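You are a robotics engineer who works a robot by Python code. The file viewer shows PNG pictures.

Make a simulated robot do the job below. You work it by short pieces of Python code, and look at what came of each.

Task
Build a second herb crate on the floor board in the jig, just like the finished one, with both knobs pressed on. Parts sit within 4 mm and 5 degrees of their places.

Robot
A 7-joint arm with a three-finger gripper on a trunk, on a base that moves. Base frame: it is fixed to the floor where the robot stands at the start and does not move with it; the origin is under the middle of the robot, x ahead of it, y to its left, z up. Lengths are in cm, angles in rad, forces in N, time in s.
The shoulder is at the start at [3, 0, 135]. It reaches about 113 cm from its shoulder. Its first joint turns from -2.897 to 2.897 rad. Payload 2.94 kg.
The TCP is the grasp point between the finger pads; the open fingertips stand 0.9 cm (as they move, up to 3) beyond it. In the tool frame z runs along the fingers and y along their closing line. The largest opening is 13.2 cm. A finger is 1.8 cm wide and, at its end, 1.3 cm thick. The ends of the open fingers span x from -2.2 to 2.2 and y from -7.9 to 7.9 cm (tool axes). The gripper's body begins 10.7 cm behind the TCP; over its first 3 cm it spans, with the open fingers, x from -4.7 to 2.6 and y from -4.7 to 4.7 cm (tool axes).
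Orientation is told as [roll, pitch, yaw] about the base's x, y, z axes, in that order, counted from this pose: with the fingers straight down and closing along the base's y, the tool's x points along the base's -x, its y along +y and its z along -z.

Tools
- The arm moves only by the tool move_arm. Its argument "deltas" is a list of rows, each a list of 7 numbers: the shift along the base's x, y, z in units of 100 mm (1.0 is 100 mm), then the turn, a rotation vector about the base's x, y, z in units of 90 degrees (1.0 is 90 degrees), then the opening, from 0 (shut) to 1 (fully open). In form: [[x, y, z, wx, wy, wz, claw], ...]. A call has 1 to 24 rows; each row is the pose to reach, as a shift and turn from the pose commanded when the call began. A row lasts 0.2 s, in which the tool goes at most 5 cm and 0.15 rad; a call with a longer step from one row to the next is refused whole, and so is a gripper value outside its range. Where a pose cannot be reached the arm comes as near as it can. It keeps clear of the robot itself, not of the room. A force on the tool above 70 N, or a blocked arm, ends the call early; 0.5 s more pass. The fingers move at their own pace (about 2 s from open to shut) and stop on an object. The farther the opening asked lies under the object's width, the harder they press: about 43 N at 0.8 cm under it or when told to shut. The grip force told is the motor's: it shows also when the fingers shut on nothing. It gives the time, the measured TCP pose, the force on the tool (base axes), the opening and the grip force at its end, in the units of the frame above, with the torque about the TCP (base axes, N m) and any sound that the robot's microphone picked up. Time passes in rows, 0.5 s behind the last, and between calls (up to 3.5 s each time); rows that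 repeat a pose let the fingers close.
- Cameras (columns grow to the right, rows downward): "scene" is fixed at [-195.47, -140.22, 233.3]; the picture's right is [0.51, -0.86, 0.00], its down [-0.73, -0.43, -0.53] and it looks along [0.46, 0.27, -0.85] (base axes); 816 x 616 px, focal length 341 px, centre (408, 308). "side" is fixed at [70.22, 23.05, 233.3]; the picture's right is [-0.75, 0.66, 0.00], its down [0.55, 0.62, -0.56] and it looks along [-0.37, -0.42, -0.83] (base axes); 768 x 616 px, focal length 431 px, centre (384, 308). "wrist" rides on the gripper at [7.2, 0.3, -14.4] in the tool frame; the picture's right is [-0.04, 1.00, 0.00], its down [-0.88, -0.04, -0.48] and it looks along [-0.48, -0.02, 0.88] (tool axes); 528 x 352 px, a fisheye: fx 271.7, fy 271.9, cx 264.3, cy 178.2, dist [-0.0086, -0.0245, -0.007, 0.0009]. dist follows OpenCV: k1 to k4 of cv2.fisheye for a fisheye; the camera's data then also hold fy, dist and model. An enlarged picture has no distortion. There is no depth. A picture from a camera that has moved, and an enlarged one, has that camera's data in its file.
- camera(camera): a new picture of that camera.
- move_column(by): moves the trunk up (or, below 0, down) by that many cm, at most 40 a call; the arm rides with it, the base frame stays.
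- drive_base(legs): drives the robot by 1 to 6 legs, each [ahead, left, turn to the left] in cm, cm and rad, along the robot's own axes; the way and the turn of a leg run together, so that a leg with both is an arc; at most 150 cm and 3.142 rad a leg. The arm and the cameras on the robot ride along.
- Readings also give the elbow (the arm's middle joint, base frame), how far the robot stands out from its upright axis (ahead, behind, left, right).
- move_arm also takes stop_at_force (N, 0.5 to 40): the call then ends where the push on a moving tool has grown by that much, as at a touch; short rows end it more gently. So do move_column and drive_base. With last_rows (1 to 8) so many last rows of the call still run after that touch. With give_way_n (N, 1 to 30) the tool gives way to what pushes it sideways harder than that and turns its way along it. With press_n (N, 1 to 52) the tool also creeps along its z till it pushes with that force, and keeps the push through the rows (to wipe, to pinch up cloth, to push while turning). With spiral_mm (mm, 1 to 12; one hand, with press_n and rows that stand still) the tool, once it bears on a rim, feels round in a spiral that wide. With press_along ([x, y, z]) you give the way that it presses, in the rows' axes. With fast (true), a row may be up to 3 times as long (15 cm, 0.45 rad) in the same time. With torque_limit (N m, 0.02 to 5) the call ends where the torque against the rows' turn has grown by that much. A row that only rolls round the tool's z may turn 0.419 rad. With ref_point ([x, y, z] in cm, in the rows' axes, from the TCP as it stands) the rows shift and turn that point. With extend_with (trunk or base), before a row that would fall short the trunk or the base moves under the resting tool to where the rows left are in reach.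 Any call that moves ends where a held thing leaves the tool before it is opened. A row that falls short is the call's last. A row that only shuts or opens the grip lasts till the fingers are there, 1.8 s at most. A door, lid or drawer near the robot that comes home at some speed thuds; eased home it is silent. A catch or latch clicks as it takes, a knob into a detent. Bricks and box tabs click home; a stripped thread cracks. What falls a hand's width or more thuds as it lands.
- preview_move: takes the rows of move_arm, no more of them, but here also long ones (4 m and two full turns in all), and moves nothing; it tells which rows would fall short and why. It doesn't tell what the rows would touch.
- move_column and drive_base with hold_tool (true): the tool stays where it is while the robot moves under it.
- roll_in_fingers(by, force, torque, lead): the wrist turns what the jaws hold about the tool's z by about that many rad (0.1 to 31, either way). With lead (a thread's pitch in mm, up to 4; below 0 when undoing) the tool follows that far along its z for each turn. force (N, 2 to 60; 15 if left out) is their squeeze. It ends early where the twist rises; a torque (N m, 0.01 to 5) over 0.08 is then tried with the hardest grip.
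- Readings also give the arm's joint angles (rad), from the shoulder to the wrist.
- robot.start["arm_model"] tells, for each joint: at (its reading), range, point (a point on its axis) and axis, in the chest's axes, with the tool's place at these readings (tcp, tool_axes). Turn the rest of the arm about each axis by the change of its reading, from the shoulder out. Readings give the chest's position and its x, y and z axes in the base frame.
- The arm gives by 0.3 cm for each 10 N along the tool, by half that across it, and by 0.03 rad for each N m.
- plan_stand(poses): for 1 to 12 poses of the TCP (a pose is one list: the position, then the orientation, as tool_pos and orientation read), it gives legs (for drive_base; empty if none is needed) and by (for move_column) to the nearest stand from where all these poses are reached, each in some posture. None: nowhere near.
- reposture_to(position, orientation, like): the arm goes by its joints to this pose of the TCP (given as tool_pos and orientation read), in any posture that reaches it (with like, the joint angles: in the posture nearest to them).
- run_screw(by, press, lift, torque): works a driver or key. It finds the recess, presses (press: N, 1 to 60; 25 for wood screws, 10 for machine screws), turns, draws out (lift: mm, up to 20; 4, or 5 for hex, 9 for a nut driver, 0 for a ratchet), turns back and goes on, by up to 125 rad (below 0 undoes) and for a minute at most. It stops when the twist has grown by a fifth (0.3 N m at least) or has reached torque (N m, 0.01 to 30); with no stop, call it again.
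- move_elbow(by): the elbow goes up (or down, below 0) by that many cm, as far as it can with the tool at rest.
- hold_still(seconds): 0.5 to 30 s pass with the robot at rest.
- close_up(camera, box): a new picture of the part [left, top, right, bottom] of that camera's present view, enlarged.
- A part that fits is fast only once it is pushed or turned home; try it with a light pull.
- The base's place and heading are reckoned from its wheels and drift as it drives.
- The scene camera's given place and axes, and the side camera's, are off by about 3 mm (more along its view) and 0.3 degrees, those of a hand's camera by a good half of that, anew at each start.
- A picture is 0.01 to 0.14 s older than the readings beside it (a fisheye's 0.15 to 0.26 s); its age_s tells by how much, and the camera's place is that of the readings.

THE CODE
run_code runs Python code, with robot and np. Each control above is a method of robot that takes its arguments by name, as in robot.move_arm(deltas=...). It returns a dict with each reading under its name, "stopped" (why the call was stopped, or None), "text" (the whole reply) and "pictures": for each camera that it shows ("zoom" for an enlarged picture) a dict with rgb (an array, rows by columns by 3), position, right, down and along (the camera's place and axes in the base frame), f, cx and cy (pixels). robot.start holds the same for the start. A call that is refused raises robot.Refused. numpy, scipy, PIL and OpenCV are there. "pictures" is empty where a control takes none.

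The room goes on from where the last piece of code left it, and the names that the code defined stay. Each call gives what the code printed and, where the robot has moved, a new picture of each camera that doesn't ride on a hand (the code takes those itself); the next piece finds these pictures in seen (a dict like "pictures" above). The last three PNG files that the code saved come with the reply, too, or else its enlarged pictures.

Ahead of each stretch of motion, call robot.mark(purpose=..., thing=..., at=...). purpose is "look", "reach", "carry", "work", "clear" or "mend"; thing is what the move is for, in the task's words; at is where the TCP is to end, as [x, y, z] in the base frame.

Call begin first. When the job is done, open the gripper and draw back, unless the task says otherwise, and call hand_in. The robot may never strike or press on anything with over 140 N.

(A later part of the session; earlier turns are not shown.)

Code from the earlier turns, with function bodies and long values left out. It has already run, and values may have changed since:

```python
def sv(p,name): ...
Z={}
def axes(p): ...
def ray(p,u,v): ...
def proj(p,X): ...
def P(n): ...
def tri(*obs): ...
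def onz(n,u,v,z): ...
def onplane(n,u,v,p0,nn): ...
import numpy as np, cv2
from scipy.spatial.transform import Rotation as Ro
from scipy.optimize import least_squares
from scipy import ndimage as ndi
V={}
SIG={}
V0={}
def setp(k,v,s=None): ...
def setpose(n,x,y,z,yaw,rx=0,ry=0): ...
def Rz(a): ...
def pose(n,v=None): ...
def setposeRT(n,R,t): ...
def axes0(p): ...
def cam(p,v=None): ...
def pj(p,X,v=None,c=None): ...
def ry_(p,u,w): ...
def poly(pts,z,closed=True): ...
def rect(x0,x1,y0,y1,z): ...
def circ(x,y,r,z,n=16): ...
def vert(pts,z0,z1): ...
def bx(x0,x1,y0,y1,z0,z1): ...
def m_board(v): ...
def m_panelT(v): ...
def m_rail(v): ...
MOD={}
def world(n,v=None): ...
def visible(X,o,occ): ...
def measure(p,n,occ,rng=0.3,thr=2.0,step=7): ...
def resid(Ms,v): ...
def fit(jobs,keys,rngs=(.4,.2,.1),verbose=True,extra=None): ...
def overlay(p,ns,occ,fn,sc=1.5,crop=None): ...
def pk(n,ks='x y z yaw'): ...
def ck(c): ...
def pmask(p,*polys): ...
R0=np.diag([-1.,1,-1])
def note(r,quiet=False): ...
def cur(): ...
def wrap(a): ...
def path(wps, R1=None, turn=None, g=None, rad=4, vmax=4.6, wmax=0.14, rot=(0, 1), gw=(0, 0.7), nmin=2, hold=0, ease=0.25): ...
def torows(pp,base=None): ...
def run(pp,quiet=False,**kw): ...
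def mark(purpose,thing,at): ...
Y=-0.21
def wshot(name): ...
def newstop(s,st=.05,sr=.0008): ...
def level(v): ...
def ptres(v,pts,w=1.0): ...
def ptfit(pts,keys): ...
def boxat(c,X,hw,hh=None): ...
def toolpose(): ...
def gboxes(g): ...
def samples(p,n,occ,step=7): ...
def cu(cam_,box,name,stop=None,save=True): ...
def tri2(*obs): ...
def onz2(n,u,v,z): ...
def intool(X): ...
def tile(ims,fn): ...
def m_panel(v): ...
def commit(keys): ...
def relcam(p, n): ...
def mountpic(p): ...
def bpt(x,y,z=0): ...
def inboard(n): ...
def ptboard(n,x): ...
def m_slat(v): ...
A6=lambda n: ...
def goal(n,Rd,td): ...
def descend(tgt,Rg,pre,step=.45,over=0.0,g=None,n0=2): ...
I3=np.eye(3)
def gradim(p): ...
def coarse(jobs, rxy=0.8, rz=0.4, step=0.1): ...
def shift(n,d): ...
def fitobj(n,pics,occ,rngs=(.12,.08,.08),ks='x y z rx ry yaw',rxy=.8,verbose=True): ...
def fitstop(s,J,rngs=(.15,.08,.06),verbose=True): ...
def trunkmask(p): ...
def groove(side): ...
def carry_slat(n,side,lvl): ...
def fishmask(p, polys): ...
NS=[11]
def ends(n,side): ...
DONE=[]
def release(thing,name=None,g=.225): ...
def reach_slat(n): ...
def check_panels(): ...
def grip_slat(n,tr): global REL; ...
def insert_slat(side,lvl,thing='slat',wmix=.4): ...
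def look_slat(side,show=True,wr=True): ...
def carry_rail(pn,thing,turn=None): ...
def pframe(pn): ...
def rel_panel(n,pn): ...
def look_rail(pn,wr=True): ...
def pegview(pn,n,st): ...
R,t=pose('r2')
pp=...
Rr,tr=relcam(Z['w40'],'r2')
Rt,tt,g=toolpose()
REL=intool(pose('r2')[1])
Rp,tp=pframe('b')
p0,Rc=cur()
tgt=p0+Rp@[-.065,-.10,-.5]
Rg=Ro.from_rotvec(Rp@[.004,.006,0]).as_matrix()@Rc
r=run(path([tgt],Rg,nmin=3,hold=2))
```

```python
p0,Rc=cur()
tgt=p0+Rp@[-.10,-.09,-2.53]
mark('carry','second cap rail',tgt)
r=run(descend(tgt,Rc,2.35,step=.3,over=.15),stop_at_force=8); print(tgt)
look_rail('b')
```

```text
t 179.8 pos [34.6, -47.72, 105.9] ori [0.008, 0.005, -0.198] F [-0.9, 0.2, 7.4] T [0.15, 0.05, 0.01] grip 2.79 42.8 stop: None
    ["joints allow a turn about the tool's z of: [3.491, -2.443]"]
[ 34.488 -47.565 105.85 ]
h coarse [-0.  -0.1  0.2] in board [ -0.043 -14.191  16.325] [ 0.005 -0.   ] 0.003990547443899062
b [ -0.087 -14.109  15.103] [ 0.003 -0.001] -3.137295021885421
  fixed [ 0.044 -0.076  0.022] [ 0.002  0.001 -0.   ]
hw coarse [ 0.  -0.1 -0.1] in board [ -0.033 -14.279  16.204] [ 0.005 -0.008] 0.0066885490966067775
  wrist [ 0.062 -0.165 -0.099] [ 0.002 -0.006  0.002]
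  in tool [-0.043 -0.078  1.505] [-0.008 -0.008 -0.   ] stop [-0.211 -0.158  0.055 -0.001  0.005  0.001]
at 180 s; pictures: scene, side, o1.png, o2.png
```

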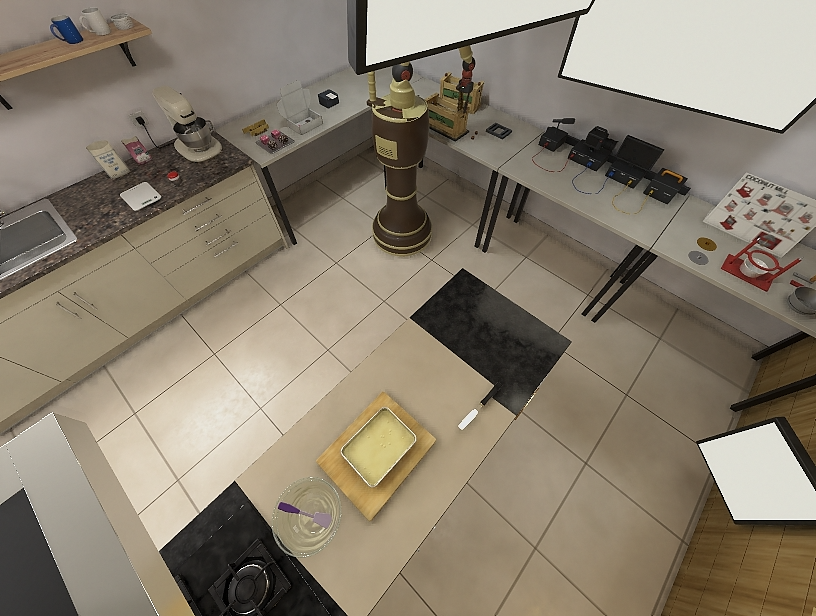

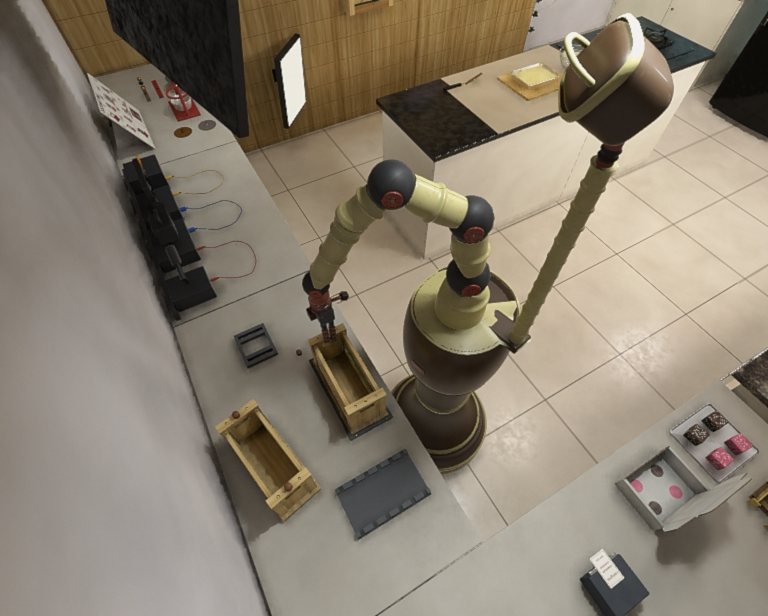

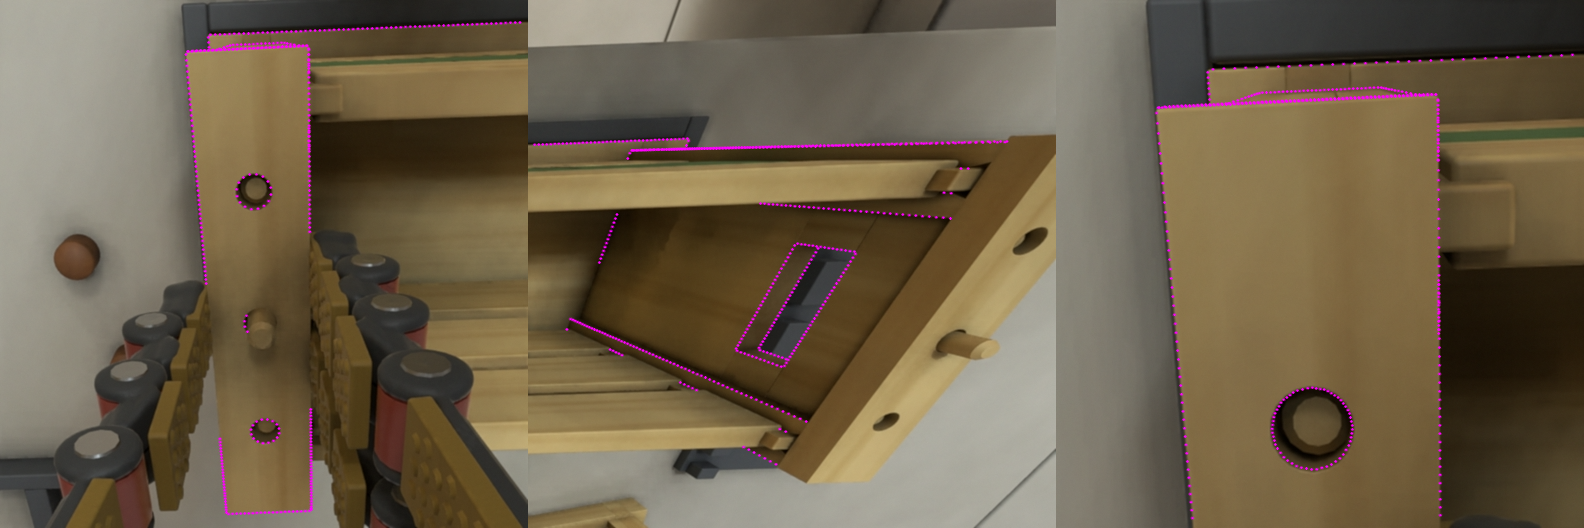

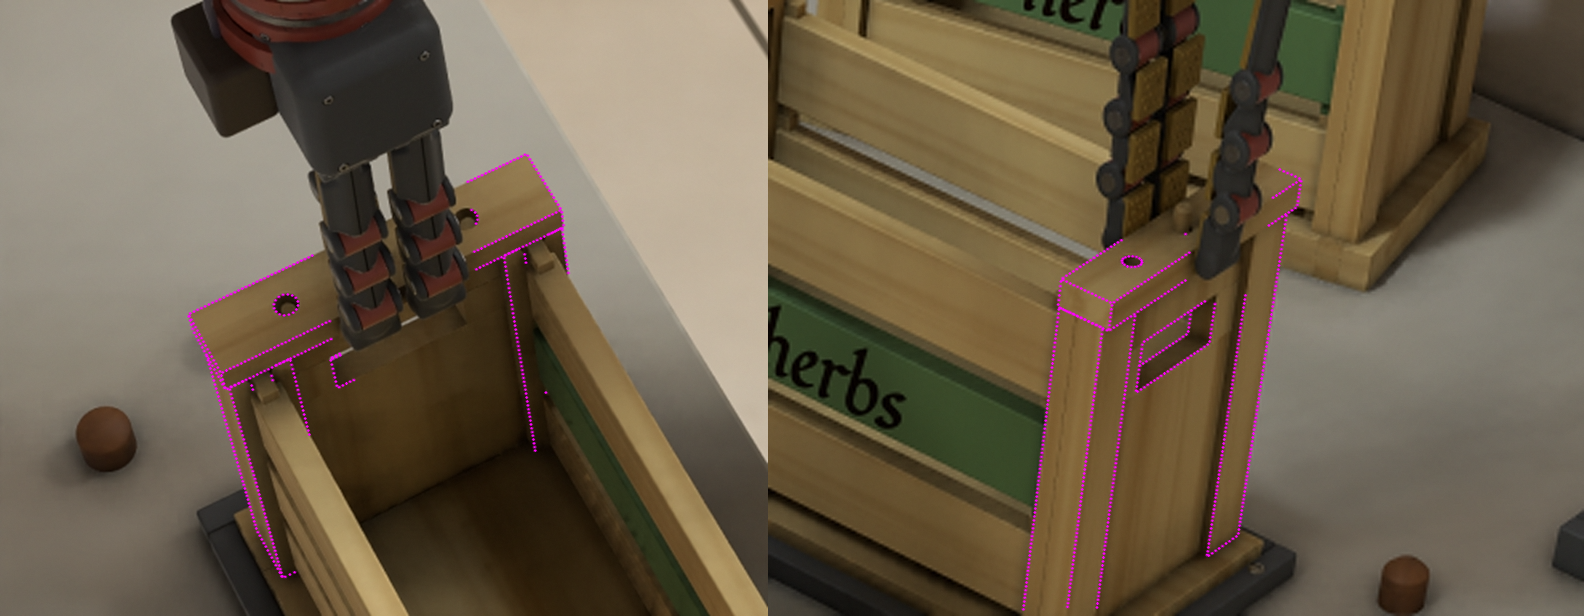

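```python
lib7=r'''
def knobpts(v,n):
    r,h,d=v['K.r'],v['K.h'],v['K.d']; Rs=(r*r+d*d)/(2*d)
    prof=[(r,0),(r,h)]+[(r*q,h+d-Rs+np.sqrt(Rs*Rs-(r*q)**2)) for q in (.85,.7,.55,.4,.2)]
    a=np.arange(48)*2*np.pi/48; R,t=pose(n,v)
    return np.concatenate([np.stack([q*np.cos(a),q*np.sin(a),z+0*a],1) for q,z in prof])@R.T+t
def knobsil(p,n,step=3):
    uv=pj(p,knobpts(V,n)); hl=cv2.convexHull(uv.astype(np.float32),returnPoints=False)[:,0]
    I=[];J=[];T=[]; acc=0
    for i,j in zip(hl,np.roll(hl,-1)):
        L=np.linalg.norm(uv[i]-uv[j])
        while acc<L: I.append(i);J.append(j);T.append(acc/L); acc+=step
        acc-=L
    I,J,T=map(np.array,(I,J,T)); q=uv[I]+T[:,None]*(uv[J]-uv[I]); tg=uv[J]-uv[I]; tg/=np.linalg.norm(tg,axis=1)[:,None]
    nr=np.stack([-tg[:,1],tg[:,0]],1); nr*=np.sign(((q-uv.mean(0))*nr).sum(1))[:,None]
    return I,J,T,q,nr
def redness(p):
    if '_red' not in p:
        g=ndi.gaussian_filter(p['rgb'].astype(float),(.6,.6,0)); p['_red']=(g[...,0]-2*g[...,1]+g[...,2])/(g.sum(2)+15); p['_s']=g
    return p['_red']
def knobmeas(p,n,rng):
    I,J,T,q,nr=knobsil(p,n); red=redness(p); sc=p['f']/np.linalg.norm(pose(n)[1]-cam(p)[1])
    m=max(2.5,rng*sc); s=np.arange(-m-1,m+1.01,.5); Q=q[:,None]+s[None,:,None]*nr[:,None]-.5
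    pr=np.stack([ndi.map_coordinates(p['_s'][...,k],[Q[...,1],Q[...,0]],order=1,mode='nearest') for k in range(3)],-1)
    pr=ndi.gaussian_filter1d(pr,max(1,sc*.04),axis=1)
    g=np.linalg.norm(np.gradient(pr,axis=1),axis=2); j=np.clip((g*np.exp(-.5*(s/m)**2)).argmax(1),1,len(s)-2); r=np.arange(len(j))
    a,b,c=g[r,j-1],g[r,j],g[r,j+1]; off=s[j]+.5*np.clip(.5*(a-c)/(a-2*b+c-1e-9),-1,1); e=q+off[:,None]*nr
    dd=max(2.5,.13*sc); at=lambda u: ndi.map_coordinates(red,[u[:,1]-.5,u[:,0]-.5],order=1,mode='nearest')
    ok=(at(e-dd*nr)>.035)&(at(e+dd*nr)<.03)&(b>.6)
    if 'kmask' in p: ok&=~p['kmask'][e[:,1].astype(int),e[:,0].astype(int)]
    return dict(p=p,n=n,I=I[ok],J=J[ok],T=T[ok],uv=e[ok],nr=nr[ok],sc=sc)
def knobfit(jobs,keys,rngs=(.35,.2,.1)):
    for rng in rngs:
        Ms=[knobmeas(Z[p],n,rng) for p,n in jobs]
        def rs(v):
            out=[]
            for M in Ms:
                uv=pj(M['p'],knobpts(v,M['n']),v); q=uv[M['I']]+M['T'][:,None]*(uv[M['J']]-uv[M['I']]); out.append(((q-M['uv'])*M['nr']).sum(1)/M['sc'])
            return out
        def f(x):
            v=dict(V); v.update(zip(keys,x)); r=np.concatenate(rs(v)); cs=rng*.3
            return np.r_[np.sign(r)*cs*np.sqrt(np.log1p((r/cs)**2))/.05,[(v[k]-V0[k])/SIG[k] for k in keys]]
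        S=least_squares(f,[V[k] for k in keys]); V.update(zip(keys,map(float,S.x)))
    sd=np.sqrt(np.diag(np.linalg.inv(S.jac.T@S.jac)))
    print('  '.join('%s=%.3f(%.3f)'%(k,V[k],s) for k,s in zip(keys,sd))); print(' | '.join('%s/%s n%d %.3f'%(M['p']['name'],M['n'],len(r),np.median(abs(r)) if len(r) else -1) for M,r in zip(Ms,rs(V))))
    return Ms
def knobview(Ms,fn,size=300,half=2.0):
    ims=[]
    for M in Ms:
        p=M['p']; c=pj(p,knobpts(V,M['n'])).mean(0); k=size/(2*half*M['sc'])
        A=np.array([[k,0,size/2-k*(c[0]-.5)-.5],[0,k,size/2-k*(c[1]-.5)-.5]]); im=cv2.warpAffine(np.ascontiguousarray(p['rgb']).astype(np.uint8),A,(size,size),flags=cv2.INTER_CUBIC)
        im=np.clip((im/255.)**.8*280,0,255).astype(np.uint8)
        for u in knobsil(p,M['n'],M['sc']*.2)[3]: cv2.circle(im,tuple(int(round(a*16)) for a in (u-c)*k+size/2-.5),14,(0,255,255),-1,cv2.LINE_AA,4)
        ims.append(im)
    tile(ims,fn)
'''
open('lib7.py','w').write(lib7); exec(lib7)
setp('K.r',1.1,.2); setp('K.h',1.6,.3); setp('K.d',.5,.2)
ZT=V['r1.z']-1.2
X=tri2(('s_ends',593,364),('c_all',457,381))[0]; setpose('n1',X[0],X[1],ZT,0)
X=tri2(('s_ends',516,427),('c_all',478,351))[0]; setpose('n2',X[0],X[1],ZT,0)
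for n,f in [('m1','f1'),('m2','f2')]: setpose(n,*pose(f)[1],0)
jobs=[('s_jig','n1'),('c8','n1'),('w8k','n1'),('w1b','n1'),('s_jig','n2'),('c8','n2'),('w8k','n2'),('w1b','n2')]
Ms=knobfit(jobs,pk('n1','x y z')+pk('n2','x y z')+['K.r','K.h','K.d']); knobview(Ms[:4],'o1.png'); print(ZT)
Ms=knobfit([('s_cr1','m1'),('c_crate','m1'),('w2d','m1'),('s_cr2','m2'),('c_crate','m2')],pk('m1','x y z')+pk('m2','x y z')); knobview(Ms,'o2.png'); print(pose('f1')[1],pose('f2')[1])
```

```text
n1.x=35.696(0.008)  n1.y=-58.385(0.008)  n1.z=86.391(0.013)  n2.x=42.787(0.005)  n2.y=-57.815(0.008)  n2.z=86.375(0.014)  K.r=1.092(0.004)  K.h=1.397(0.030)  K.d=0.645(0.037)
s_jig/n1 n34 0.009 | c8/n1 n46 0.011 | w8k/n1 n42 0.024 | w1b/n1 n9 0.009 | s_jig/n2 n36 0.032 | c8/n2 n49 0.017 | w8k/n2 n76 0.009 | w1b/n2 n4 0.023
86.3745017804202
m1.x=73.273(0.007)  m1.y=-42.863(0.006)  m1.z=104.487(0.008)  m2.x=73.042(0.008)  m2.y=-14.856(0.008)  m2.z=104.492(0.014)
s_cr1/m1 n85 0.014 | c_crate/m1 n28 0.011 | w2d/m1 n26 0.011 | s_cr2/m2 n80 0.012 | c_crate/m2 n20 0.010
[ 73.271 -42.851 104.467] [ 73.043 -14.856 104.468]
at 180 s; pictures: o1.png, o2.png
```

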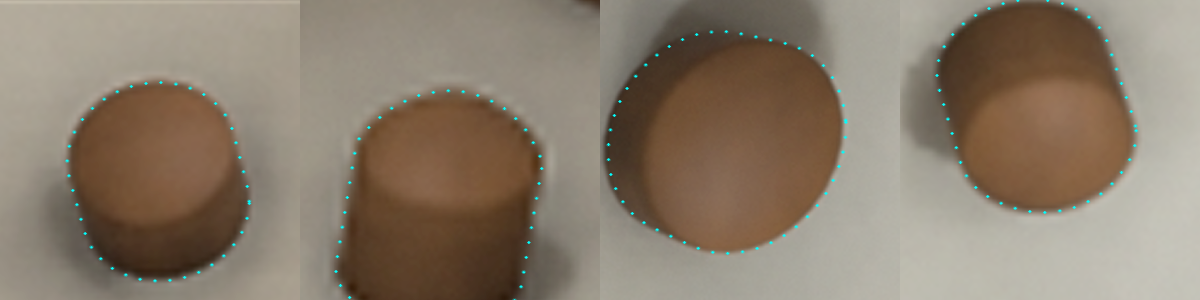

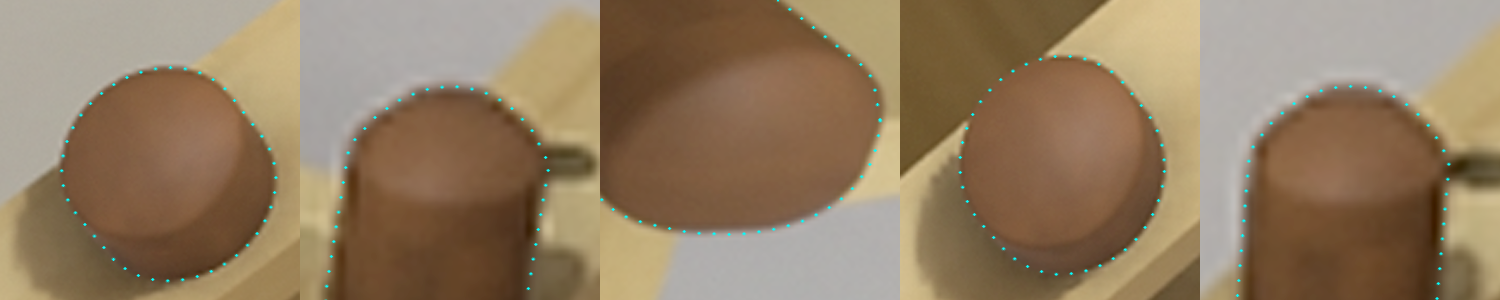

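```python
MOD['rb']=m_rail; setposeRT('rb',*pose('h')); DONE.append('rb')
p0,Rc=cur(); mark('clear','second cap rail',[*p0[:2],110.5])
d=Rz(Y)@[0,.12,.1]
r=run([(d,I3,0.1),(d,I3,.34)])
p0,Rc=cur(); t=pose('n1')[1]
mark('reach','first knob',t+[0,0,2.8])
pp=path([np.array([*p0[:2],111.2]),np.array([*t[:2],111.2]),t+[0,0,5.6]],Rz(Y),g=.31,gw=(.5,.9),rad=3,rot=(.2,.8),vmax=3.6,ease=.3,hold=2); print(len(pp))
r=run(pp); print(t+[0,0,5.6],r['joint angles'])
def look_knob(n,src,fixed=True,stopjobs=None):
    NS[0]+=1; k=str(NS[0]); t=np.array(src)
    w=cu('wrist',[220,100,310,190],'w'+k,stop='k'+k,save=False)
    setpose('nw',*t,0); Ms=knobfit([('w'+k,'nw')],pk('nw','x y z'),rngs=(.5,.3,.15,.08))
    tr=relcam(w,'nw')[1]; print('in tool (wrist)',tr)
    if fixed:
        s=cu('side',boxat('side',t,30),'s'+k,save=False); c=cu('scene',boxat('scene',t,20),'c'+k,save=False); trunkmask(c)
        setpose(n,*t,0); Ms+=knobfit([('s'+k,n),('c'+k,n)],pk(n,'x y z'))
    print('by reading',intool(pose(n)[1]))
    knobview(Ms,'o1.png',400,3.0); return tr
tr=look_knob('n1',t,fixed=False)
check_panels()
```

```text
t 180.8 pos [34.47, -47.57, 105.85] ori [0.002, -0.003, -0.197] F [0.6, 0.0, 0.0] T [0.0, 0.0, 0.03] grip 4.45 0.0 stop: None
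    ["joints allow a turn about the tool's z of: [3.491, -2.443]"]
14
t 183.6 pos [35.74, -58.32, 92.16] ori [-0.001, 0.005, -0.206] F [0.2, 0.4, 0.3] T [-0.02, -0.02, -0.01] grip 4.1 0.1 stop: None
    ['mean force: [-0.01, 0.62, -0.32]', "joints allow a turn about the tool's z of: [3.491, -2.269]"]
[ 35.696 -58.385  91.991] [0.822, 0.527, 0.761, 1.497, -0.01, 0.353, -0.606]
nw.x=35.690(0.037)  nw.y=-58.494(0.014)  nw.z=86.455(0.094)
w46/nw n90 0.003
in tool (wrist) [-0.021 -0.117  5.606]
by reading [ 0.001 -0.067  5.769]
at 184 s; pictures: scene, side, o1.png, o3.png
```

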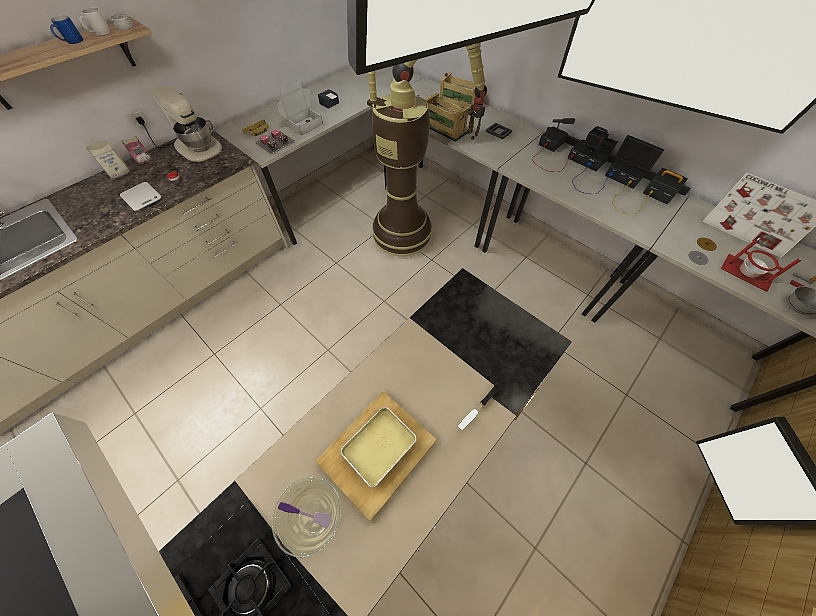

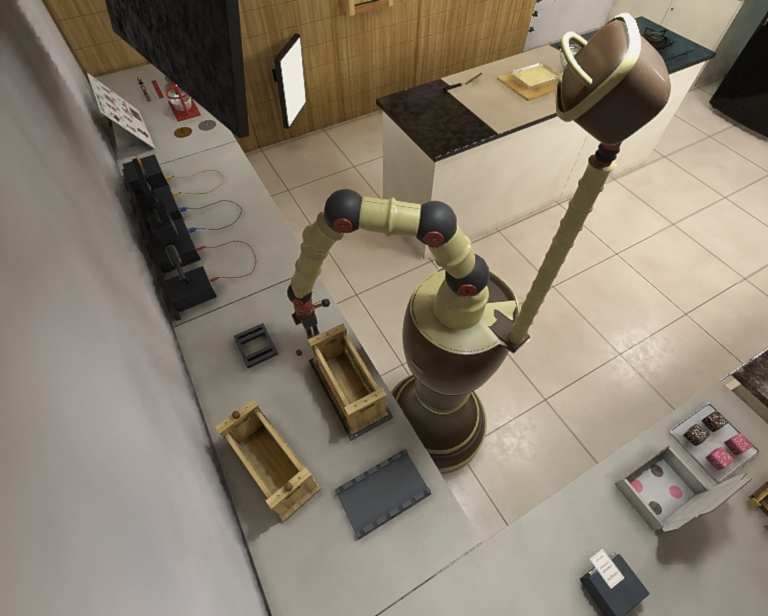

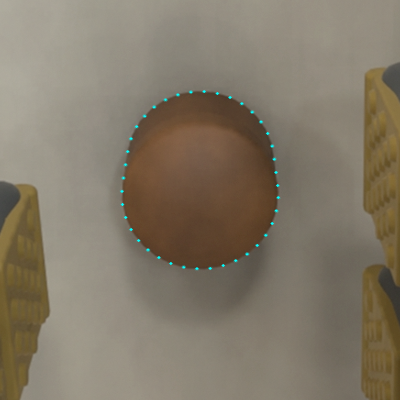

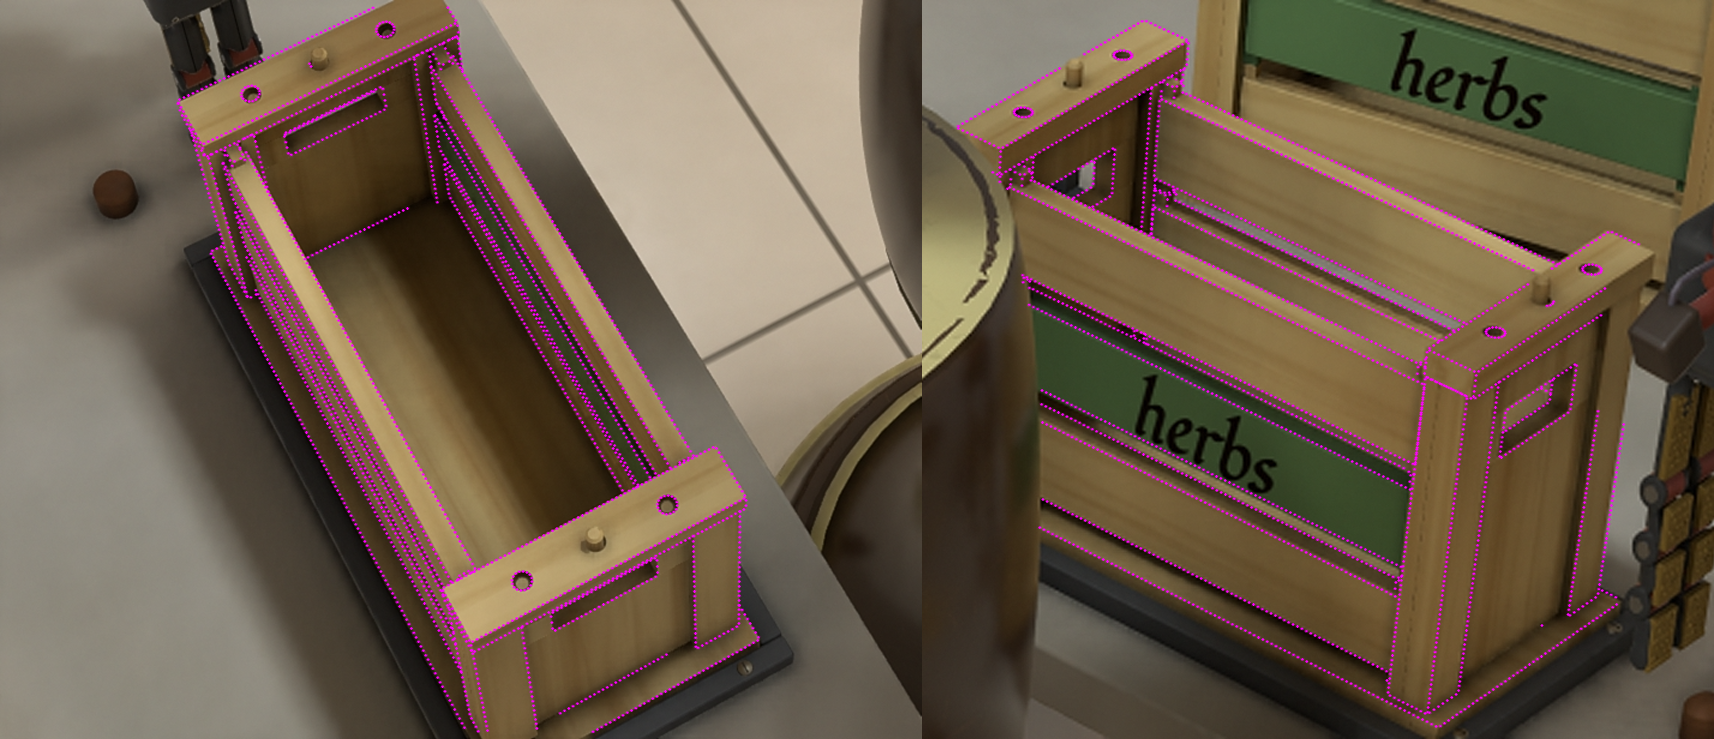

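```python
def refit_top():
    k=str(NS[0]); oc=['a','b','board']+DONE
    ks=pk('a','x y rx yaw')+pk('b','x y rx yaw')+pk('ra')+pk('rb'); commit(ks)
    for q in ks: SIG[q]=.1 if q[-2:] in('.x','.y','.z') else .004
    fit([(Z['s'+k],['a','b','ra','rb'],oc),(Z['c'+k],['a','b','ra','rb'],oc)],ks,rngs=(.2,.12,.08),verbose=False)
    for n in ['a','b','ra','rb']: print(n,*inboard(n))
refit_top()
Rt,tt,g=toolpose()
tgt=tt+Rt@[0,-.04,2.88]
r=run(path([tgt],Rz(Y),vmax=1.2,g=.26),stop_at_force=6); print(tgt)
r=run([(np.zeros(3),I3,0.0)])
tr=look_knob('n1',pose('n1')[1],fixed=False)
```

```text
a [ 0.03  13.974 15.102] [-0.     0.001] -0.005595812275700708
b [ -0.081 -14.036  15.103] [ 0.005 -0.001] -3.1373796812071886
ra [-0.006 13.999 16.315] [0.003 0.   ] -0.00834660386180358
rb [ -0.057 -14.073  16.324] [ 0.005 -0.   ] 0.0033731712813807107
t 185.3 pos [35.58, -58.52, 89.23] ori [-0.001, 0.0, -0.214] F [-0.1, -0.4, 0.5] T [-0.04, 0.02, 0.02] grip 3.38 0.0 stop: None
    ["joints allow a turn about the tool's z of: [3.491, -2.269]"]
[ 35.717 -58.359  89.28 ]
t 186.5 pos [35.61, -58.46, 89.29] ori [0.001, 0.0, -0.214] F [0.9, 0.4, -0.2] T [0.01, 0.04, 0.03] grip 2.08 43.1 stop: None
    ['mean force: [0.23, -0.07, 0.1]', "joints allow a turn about the tool's z of: [3.491, -2.269]"]
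nw.x=35.647(0.049)  nw.y=-58.489(0.016)  nw.z=86.537(0.100)
w48/nw n101 0.004
in tool (wrist) [ 0.025 -0.039  2.654]
by reading [-0.068  0.089  2.899]
at 187 s; pictures: scene, side, o1.png
```

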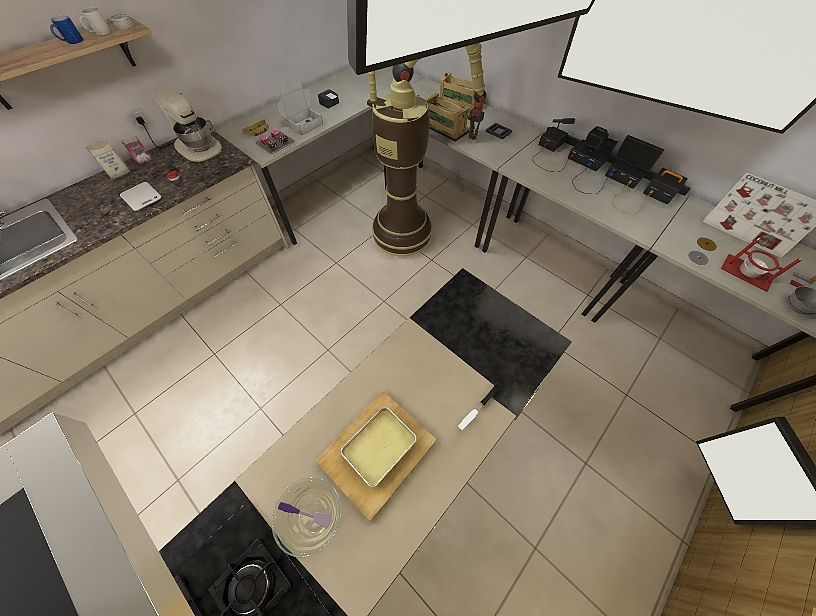

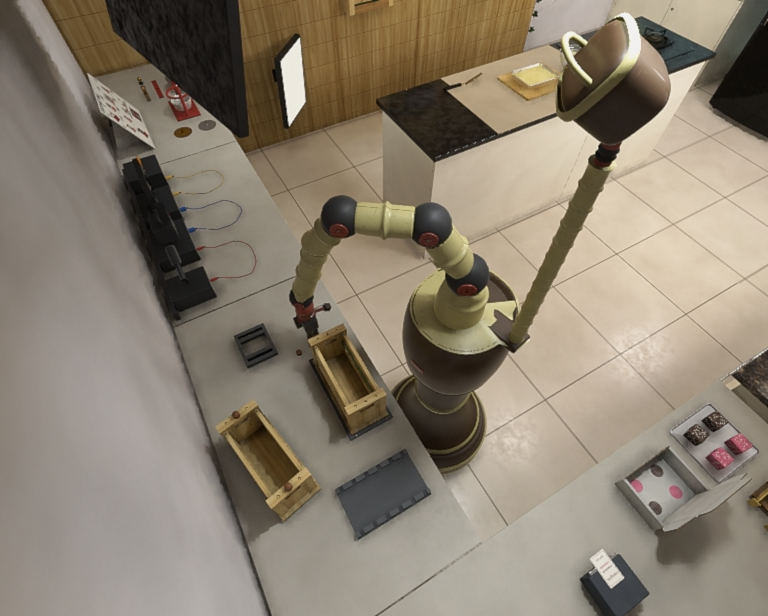

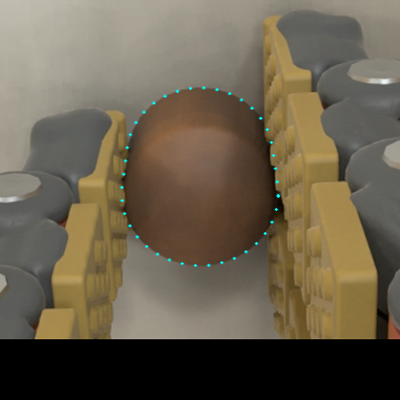

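```python
def peg(pn):
    R,t=pose(pn); return R@[0,0,2.1]+t
def carry_knob(pn,thing):
    p0,Rc=cur(); hov=peg(pn)+[0,0,.7+2.8]
    mark('carry',thing,hov-[0,0,1.6])
    pp=path([np.array([*p0[:2],112]),np.array([*hov[:2],111.5]),hov],Rz(Y),rad=3.5,rot=(.2,.8),vmax=4.0,ease=.35,hold=3); print(len(pp))
    r=run(pp); print(hov)
carry_knob('a','first knob')
def look_held(n,pn):
    Rt,tt,g=toolpose(); tr=look_knob(n,tt+Rt@[0,0,2.8]); k=str(NS[0])
    Rp,tp=pframe(pn); print('knob base rel. peg top (fixed)',((pose(n)[1]-peg(pn))@Rp).round(3))
    st='k'+k; oc=['a','b','board']+DONE; rn='r'+pn
    w1=cu('wrist',[205,35,325,245],'w%sa'%k,stop=st,save=False); w4=cu('wrist',[225,35,300,120],'w%sd'%k,stop=st,save=False)
    w3=cu('wrist',[0,80,100,215] if pn=='a' else [430,70,528,205],'w%sc'%k,stop=st,save=False)
    c=pj(w1,knobpts(V,'nw')); pmask(w1,cv2.convexHull(((c-c.mean(0))*1.15+c.mean(0)).astype(np.float32))[:,0])
    fitstop(st,[(w1,[rn],oc),(w4,[rn,'board'],oc),(w3,['rb' if pn=='a' else 'ra'],oc)],verbose=False)
    setpose('nw',*pose(n)[1],0); SIG['nw.z']=.02; knobfit([('w'+k,'nw')],pk('nw','x y z'),rngs=(.5,.3,.15,.08))
    print('knob base rel. peg top (wrist)',((pose('nw')[1]-peg(pn))@Rp).round(3))
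    tile([overlay(w1,[rn],oc,None,1),overlay(Z['s'+k],[rn],oc,None,1,(130,60,650,560)),overlay(Z['c'+k],[rn],oc,None,1.6,(250,150,570,480))],'o2.png')
look_held('n1','a')
```

```text
25
t 189.8 pos [37.57, -41.26, 111.67] ori [0.005, 0.002, -0.208] F [-0.8, -0.5, -0.5] T [0.05, 0.01, -0.01] grip 2.08 42.9 stop: None
    ["joints allow a turn about the tool's z of: [3.316, -2.618]"]
t 192.8 pos [40.5, -20.17, 108.59] ori [0.003, 0.0, -0.206] F [0.1, 0.1, 0.2] T [0.0, 0.01, 0.03] grip 2.08 42.7 stop: None
    ['mean force: [0.13, 0.13, -0.15]', "joints allow a turn about the tool's z of: [2.793, -3.142]"]
[ 40.274 -20.209 108.861]
nw.x=40.424(0.029)  nw.y=-20.076(0.012)  nw.z=105.894(0.066)
w49/nw n124 0.005
in tool (wrist) [ 0.014 -0.033  2.663]
n1.x=40.291(0.023)  n1.y=-20.251(0.019)  n1.z=105.866(0.017)
s49/n1 n18 0.056 | c49/n1 n25 0.025
by reading [ 0.188 -0.13   2.724]
knob base rel. peg top (fixed) [ 0.025 -0.038  0.504]
nw.x=40.379(0.011)  nw.y=-19.979(0.009)  nw.z=105.869(0.019)
w49/nw n123 0.007
knob base rel. peg top (wrist) [0.055 0.246 0.508]
at 193 s; pictures: scene, side, o1.png, o2.png
```

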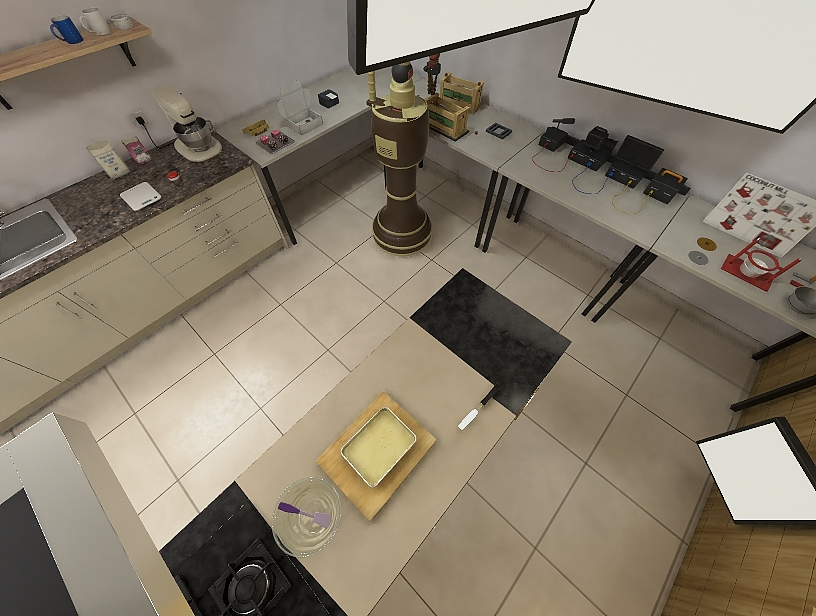

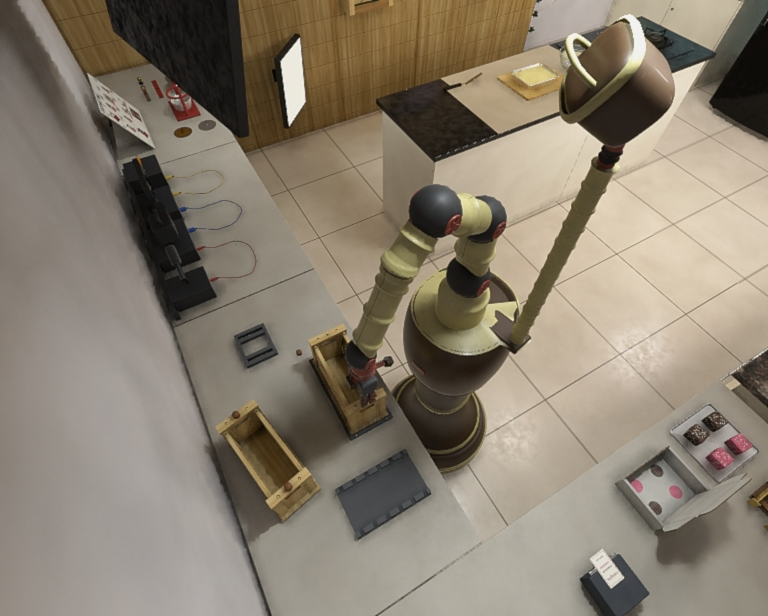

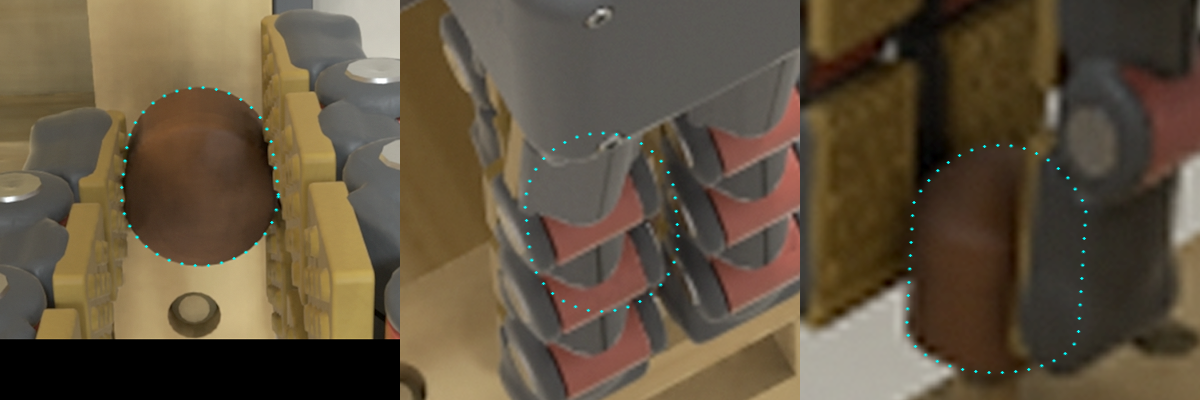

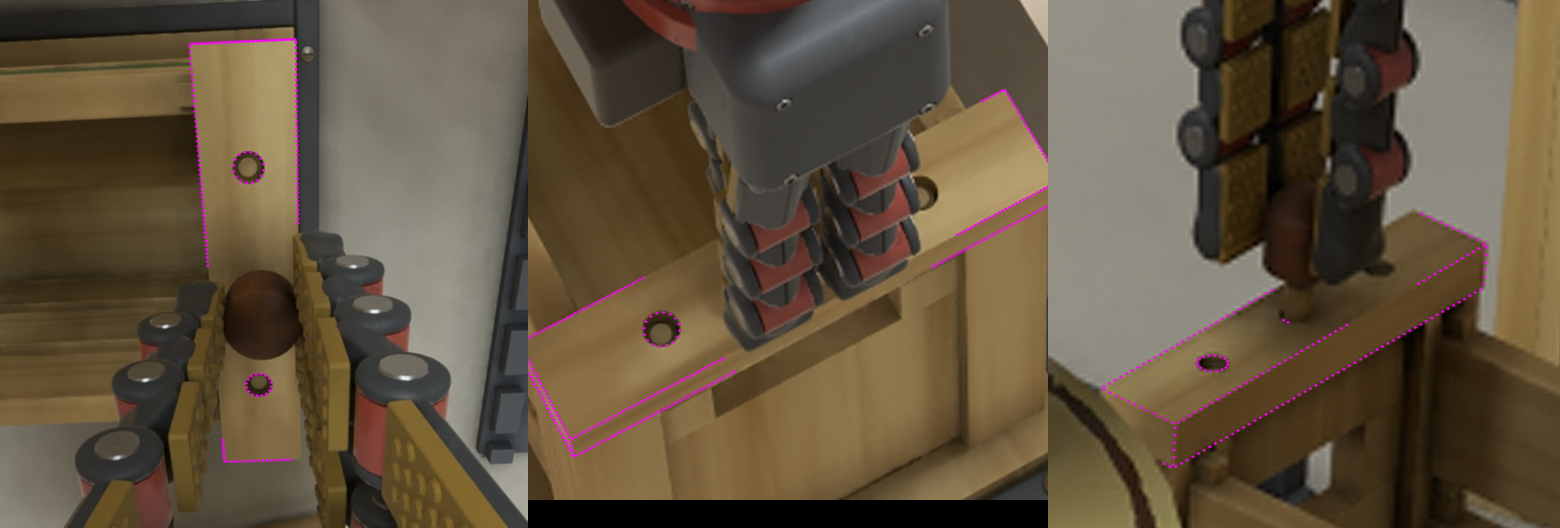

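```python
def look_held(n,pn):
    NS[0]+=1; k=str(NS[0]); st='k'+k; oc=['a','b','board']+DONE; rn='r'+pn
    Rt,tt,g=toolpose(); t=tt+Rt@[0,0,2.7]; Rp,tp=pframe(pn)
    w=cu('wrist',[220,100,310,190],'w'+k,stop=st,save=False)
    w1=cu('wrist',[205,35,325,245],'w%sa'%k,stop=st,save=False); w4=cu('wrist',[225,35,300,120],'w%sd'%k,stop=st,save=False)
    w3=cu('wrist',[0,80,100,215] if pn=='a' else [430,70,528,205],'w%sc'%k,stop=st,save=False)
    s=cu('side',boxat('side',t,30),'s'+k,save=False); c=cu('scene',boxat('scene',t,20),'c'+k,save=False); trunkmask(c)
    setpose('nw',*t,0); knobfit([('w'+k,'nw')],pk('nw','x y z'),rngs=(.5,.3,.15,.08)); print('in tool',relcam(w,'nw')[1])
    q=pj(w1,knobpts(V,'nw')); pmask(w1,cv2.convexHull(((q-q.mean(0))*1.15+q.mean(0)).astype(np.float32))[:,0])
    fitstop(st,[(w1,[rn],oc),(w4,[rn,'board'],oc),(w3,['rb' if pn=='a' else 'ra'],oc)],verbose=False)
    knobfit([('w'+k,'nw')],pk('nw','x y z'),rngs=(.4,.2,.08)); print('knob base rel. peg top (wrist only)',((pose('nw')[1]-peg(pn))@Rp).round(3))
    setpose(n,*pose('nw')[1],0); Ms=knobfit([('w'+k,n),('c'+k,n)],pk(n,'x y z'),rngs=(.25,.15,.08))
    e=(pose(n)[1]-peg(pn))@Rp; print('knob base rel. peg top (wrist+scene)',e.round(3),'gap over rail',round(V[n+'.z']-V[rn+'.z'],3))
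    knobview(Ms,'o1.png',400,3.0)
    im=overlay(w4,[rn],oc,None,1); a=np.linspace(0,2*np.pi,24)
    for u in pj(w4,np.stack([-3.6+.27*np.cos(a),.27*np.sin(a),.8+0*a],1)@Rp.T+tp): cv2.circle(im,(int(u[0]),int(u[1])),1,(0,255,255),-1)
    tile([overlay(w1,[rn],oc,None,1),im,overlay(c,[rn],oc,None,1.6,(250,150,570,480))],'o2.png'); return e
r=note(robot.hold_still(seconds=0.7))
e=look_held('n1','a')
```

```text
t 193.5 pos [40.51, -20.19, 108.58] ori [0.0, -0.002, -0.208] F [0.0, -0.1, 0.8] T [-0.01, -0.01, -0.01] grip 2.08 43.1 stop: None
    ['mean force: [-0.14, -0.21, -0.35]']
nw.x=40.428(0.034)  nw.y=-20.083(0.015)  nw.z=105.897(0.076)
w50/nw n118 0.005
in tool [ 0.02  -0.032  2.653]
nw.x=40.402(0.035)  nw.y=-20.149(0.015)  nw.z=105.971(0.077)
w50/nw n115 0.006
knob base rel. peg top (wrist only) [0.113 0.085 0.61 ]
n1.x=40.493(0.014)  n1.y=-20.185(0.009)  n1.z=105.771(0.023)
w50/n1 n116 0.016 | c50/n1 n20 0.025
knob base rel. peg top (wrist+scene) [0.209 0.069 0.41 ] gap over rail 1.297
at 194 s; pictures: scene, side, o1.png, o2.png
```

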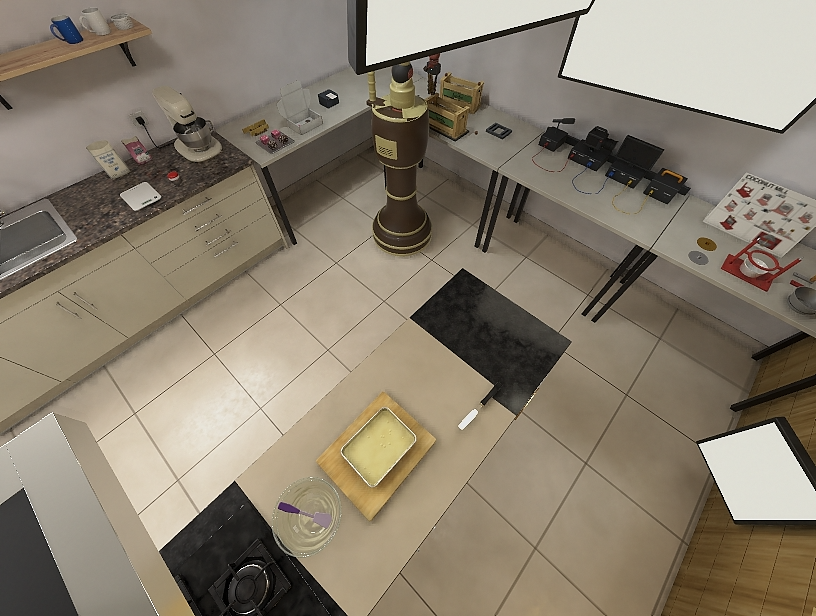

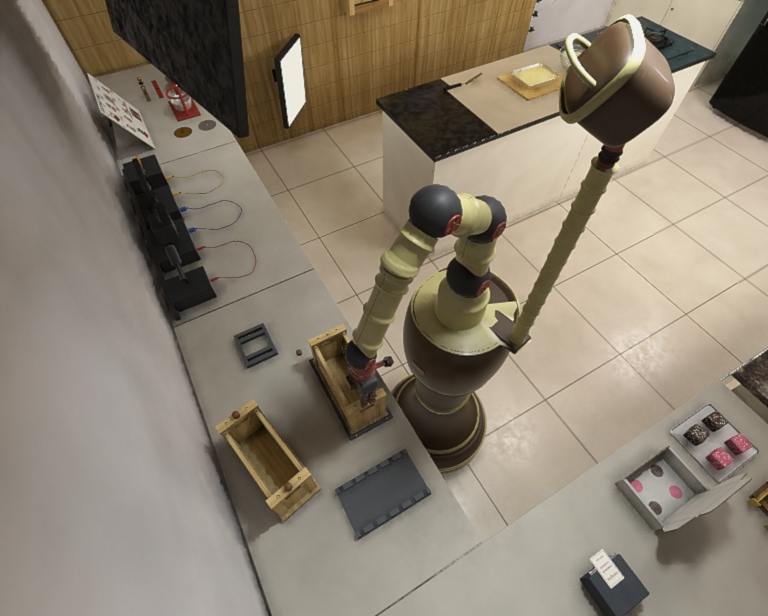

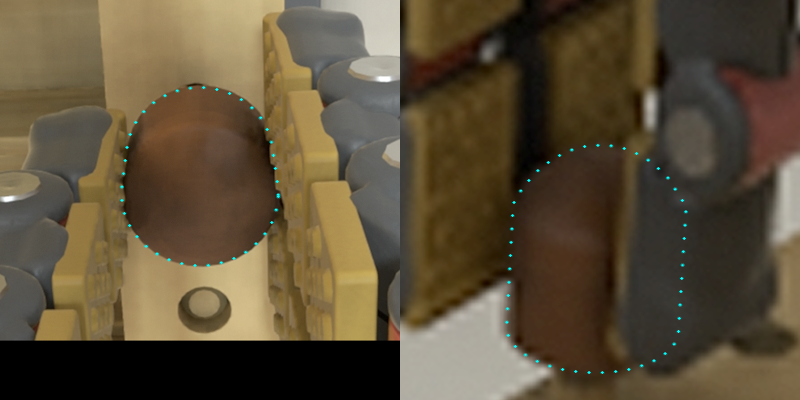

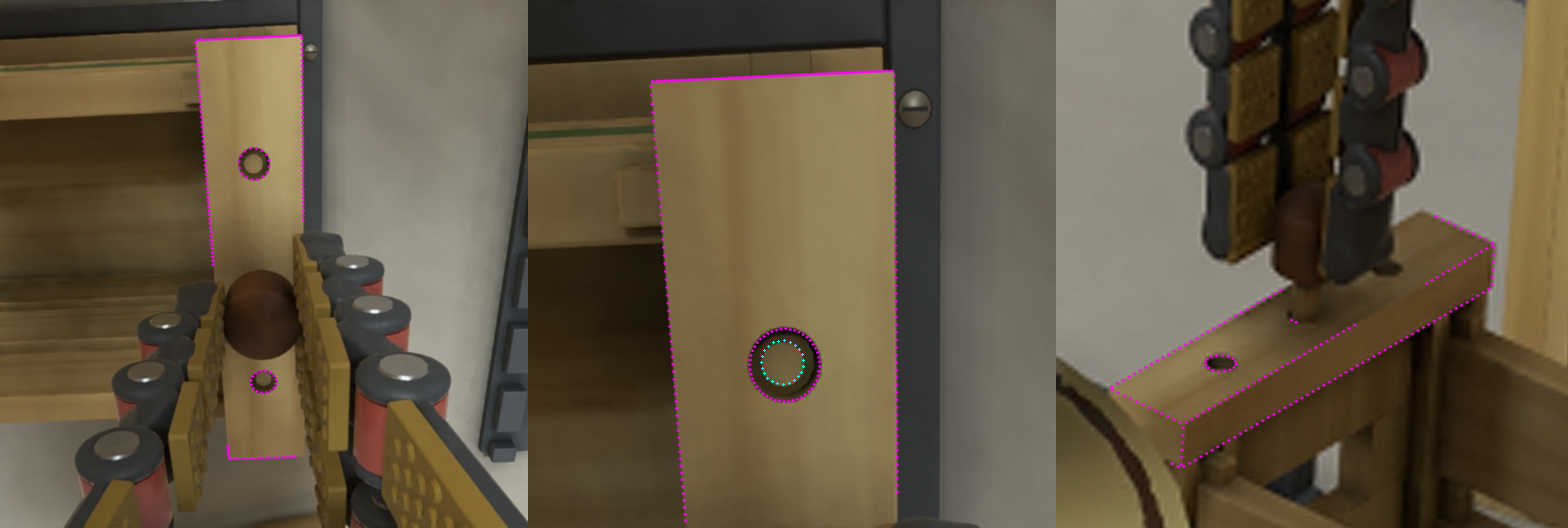

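```python
Rp,tp=pframe('a'); p0,Rc=cur()
tgt=p0+Rp@[-.15,-.07,-1.38]
mark('carry','first knob',tgt)
r=run(descend(tgt,Rc,1.25,step=.2,over=0.0),stop_at_force=6); print(tgt)
e=look_held('n1','a')
```

```text
t 195.7 pos [40.2, -20.19, 107.49] ori [0.0, -0.003, -0.207] F [1.3, 0.6, 3.9] T [-0.02, 0.04, -0.04] grip 2.08 42.7 stop: None
    ["joints allow a turn about the tool's z of: [2.793, -3.142]", 'heard: snap']
[ 40.348 -20.228 107.2  ]
nw.x=40.178(0.034)  nw.y=-20.268(0.016)  nw.z=104.638(0.076)
w51/nw n113 0.004
in tool [ 0.019 -0.029  2.662]
nw.x=40.147(0.034)  nw.y=-20.193(0.015)  nw.z=104.807(0.076)
w51/nw n114 0.005
knob base rel. peg top (wrist only) [-0.128 -0.01  -0.555]
n1.x=40.306(0.014)  n1.y=-20.248(0.008)  n1.z=104.480(0.016)
w51/n1 n113 0.015 | c51/n1 n21 0.014
knob base rel. peg top (wrist+scene) [ 0.039 -0.031 -0.881] gap over rail 0.006
at 196 s; pictures: scene, side, o1.png, o2.png
```

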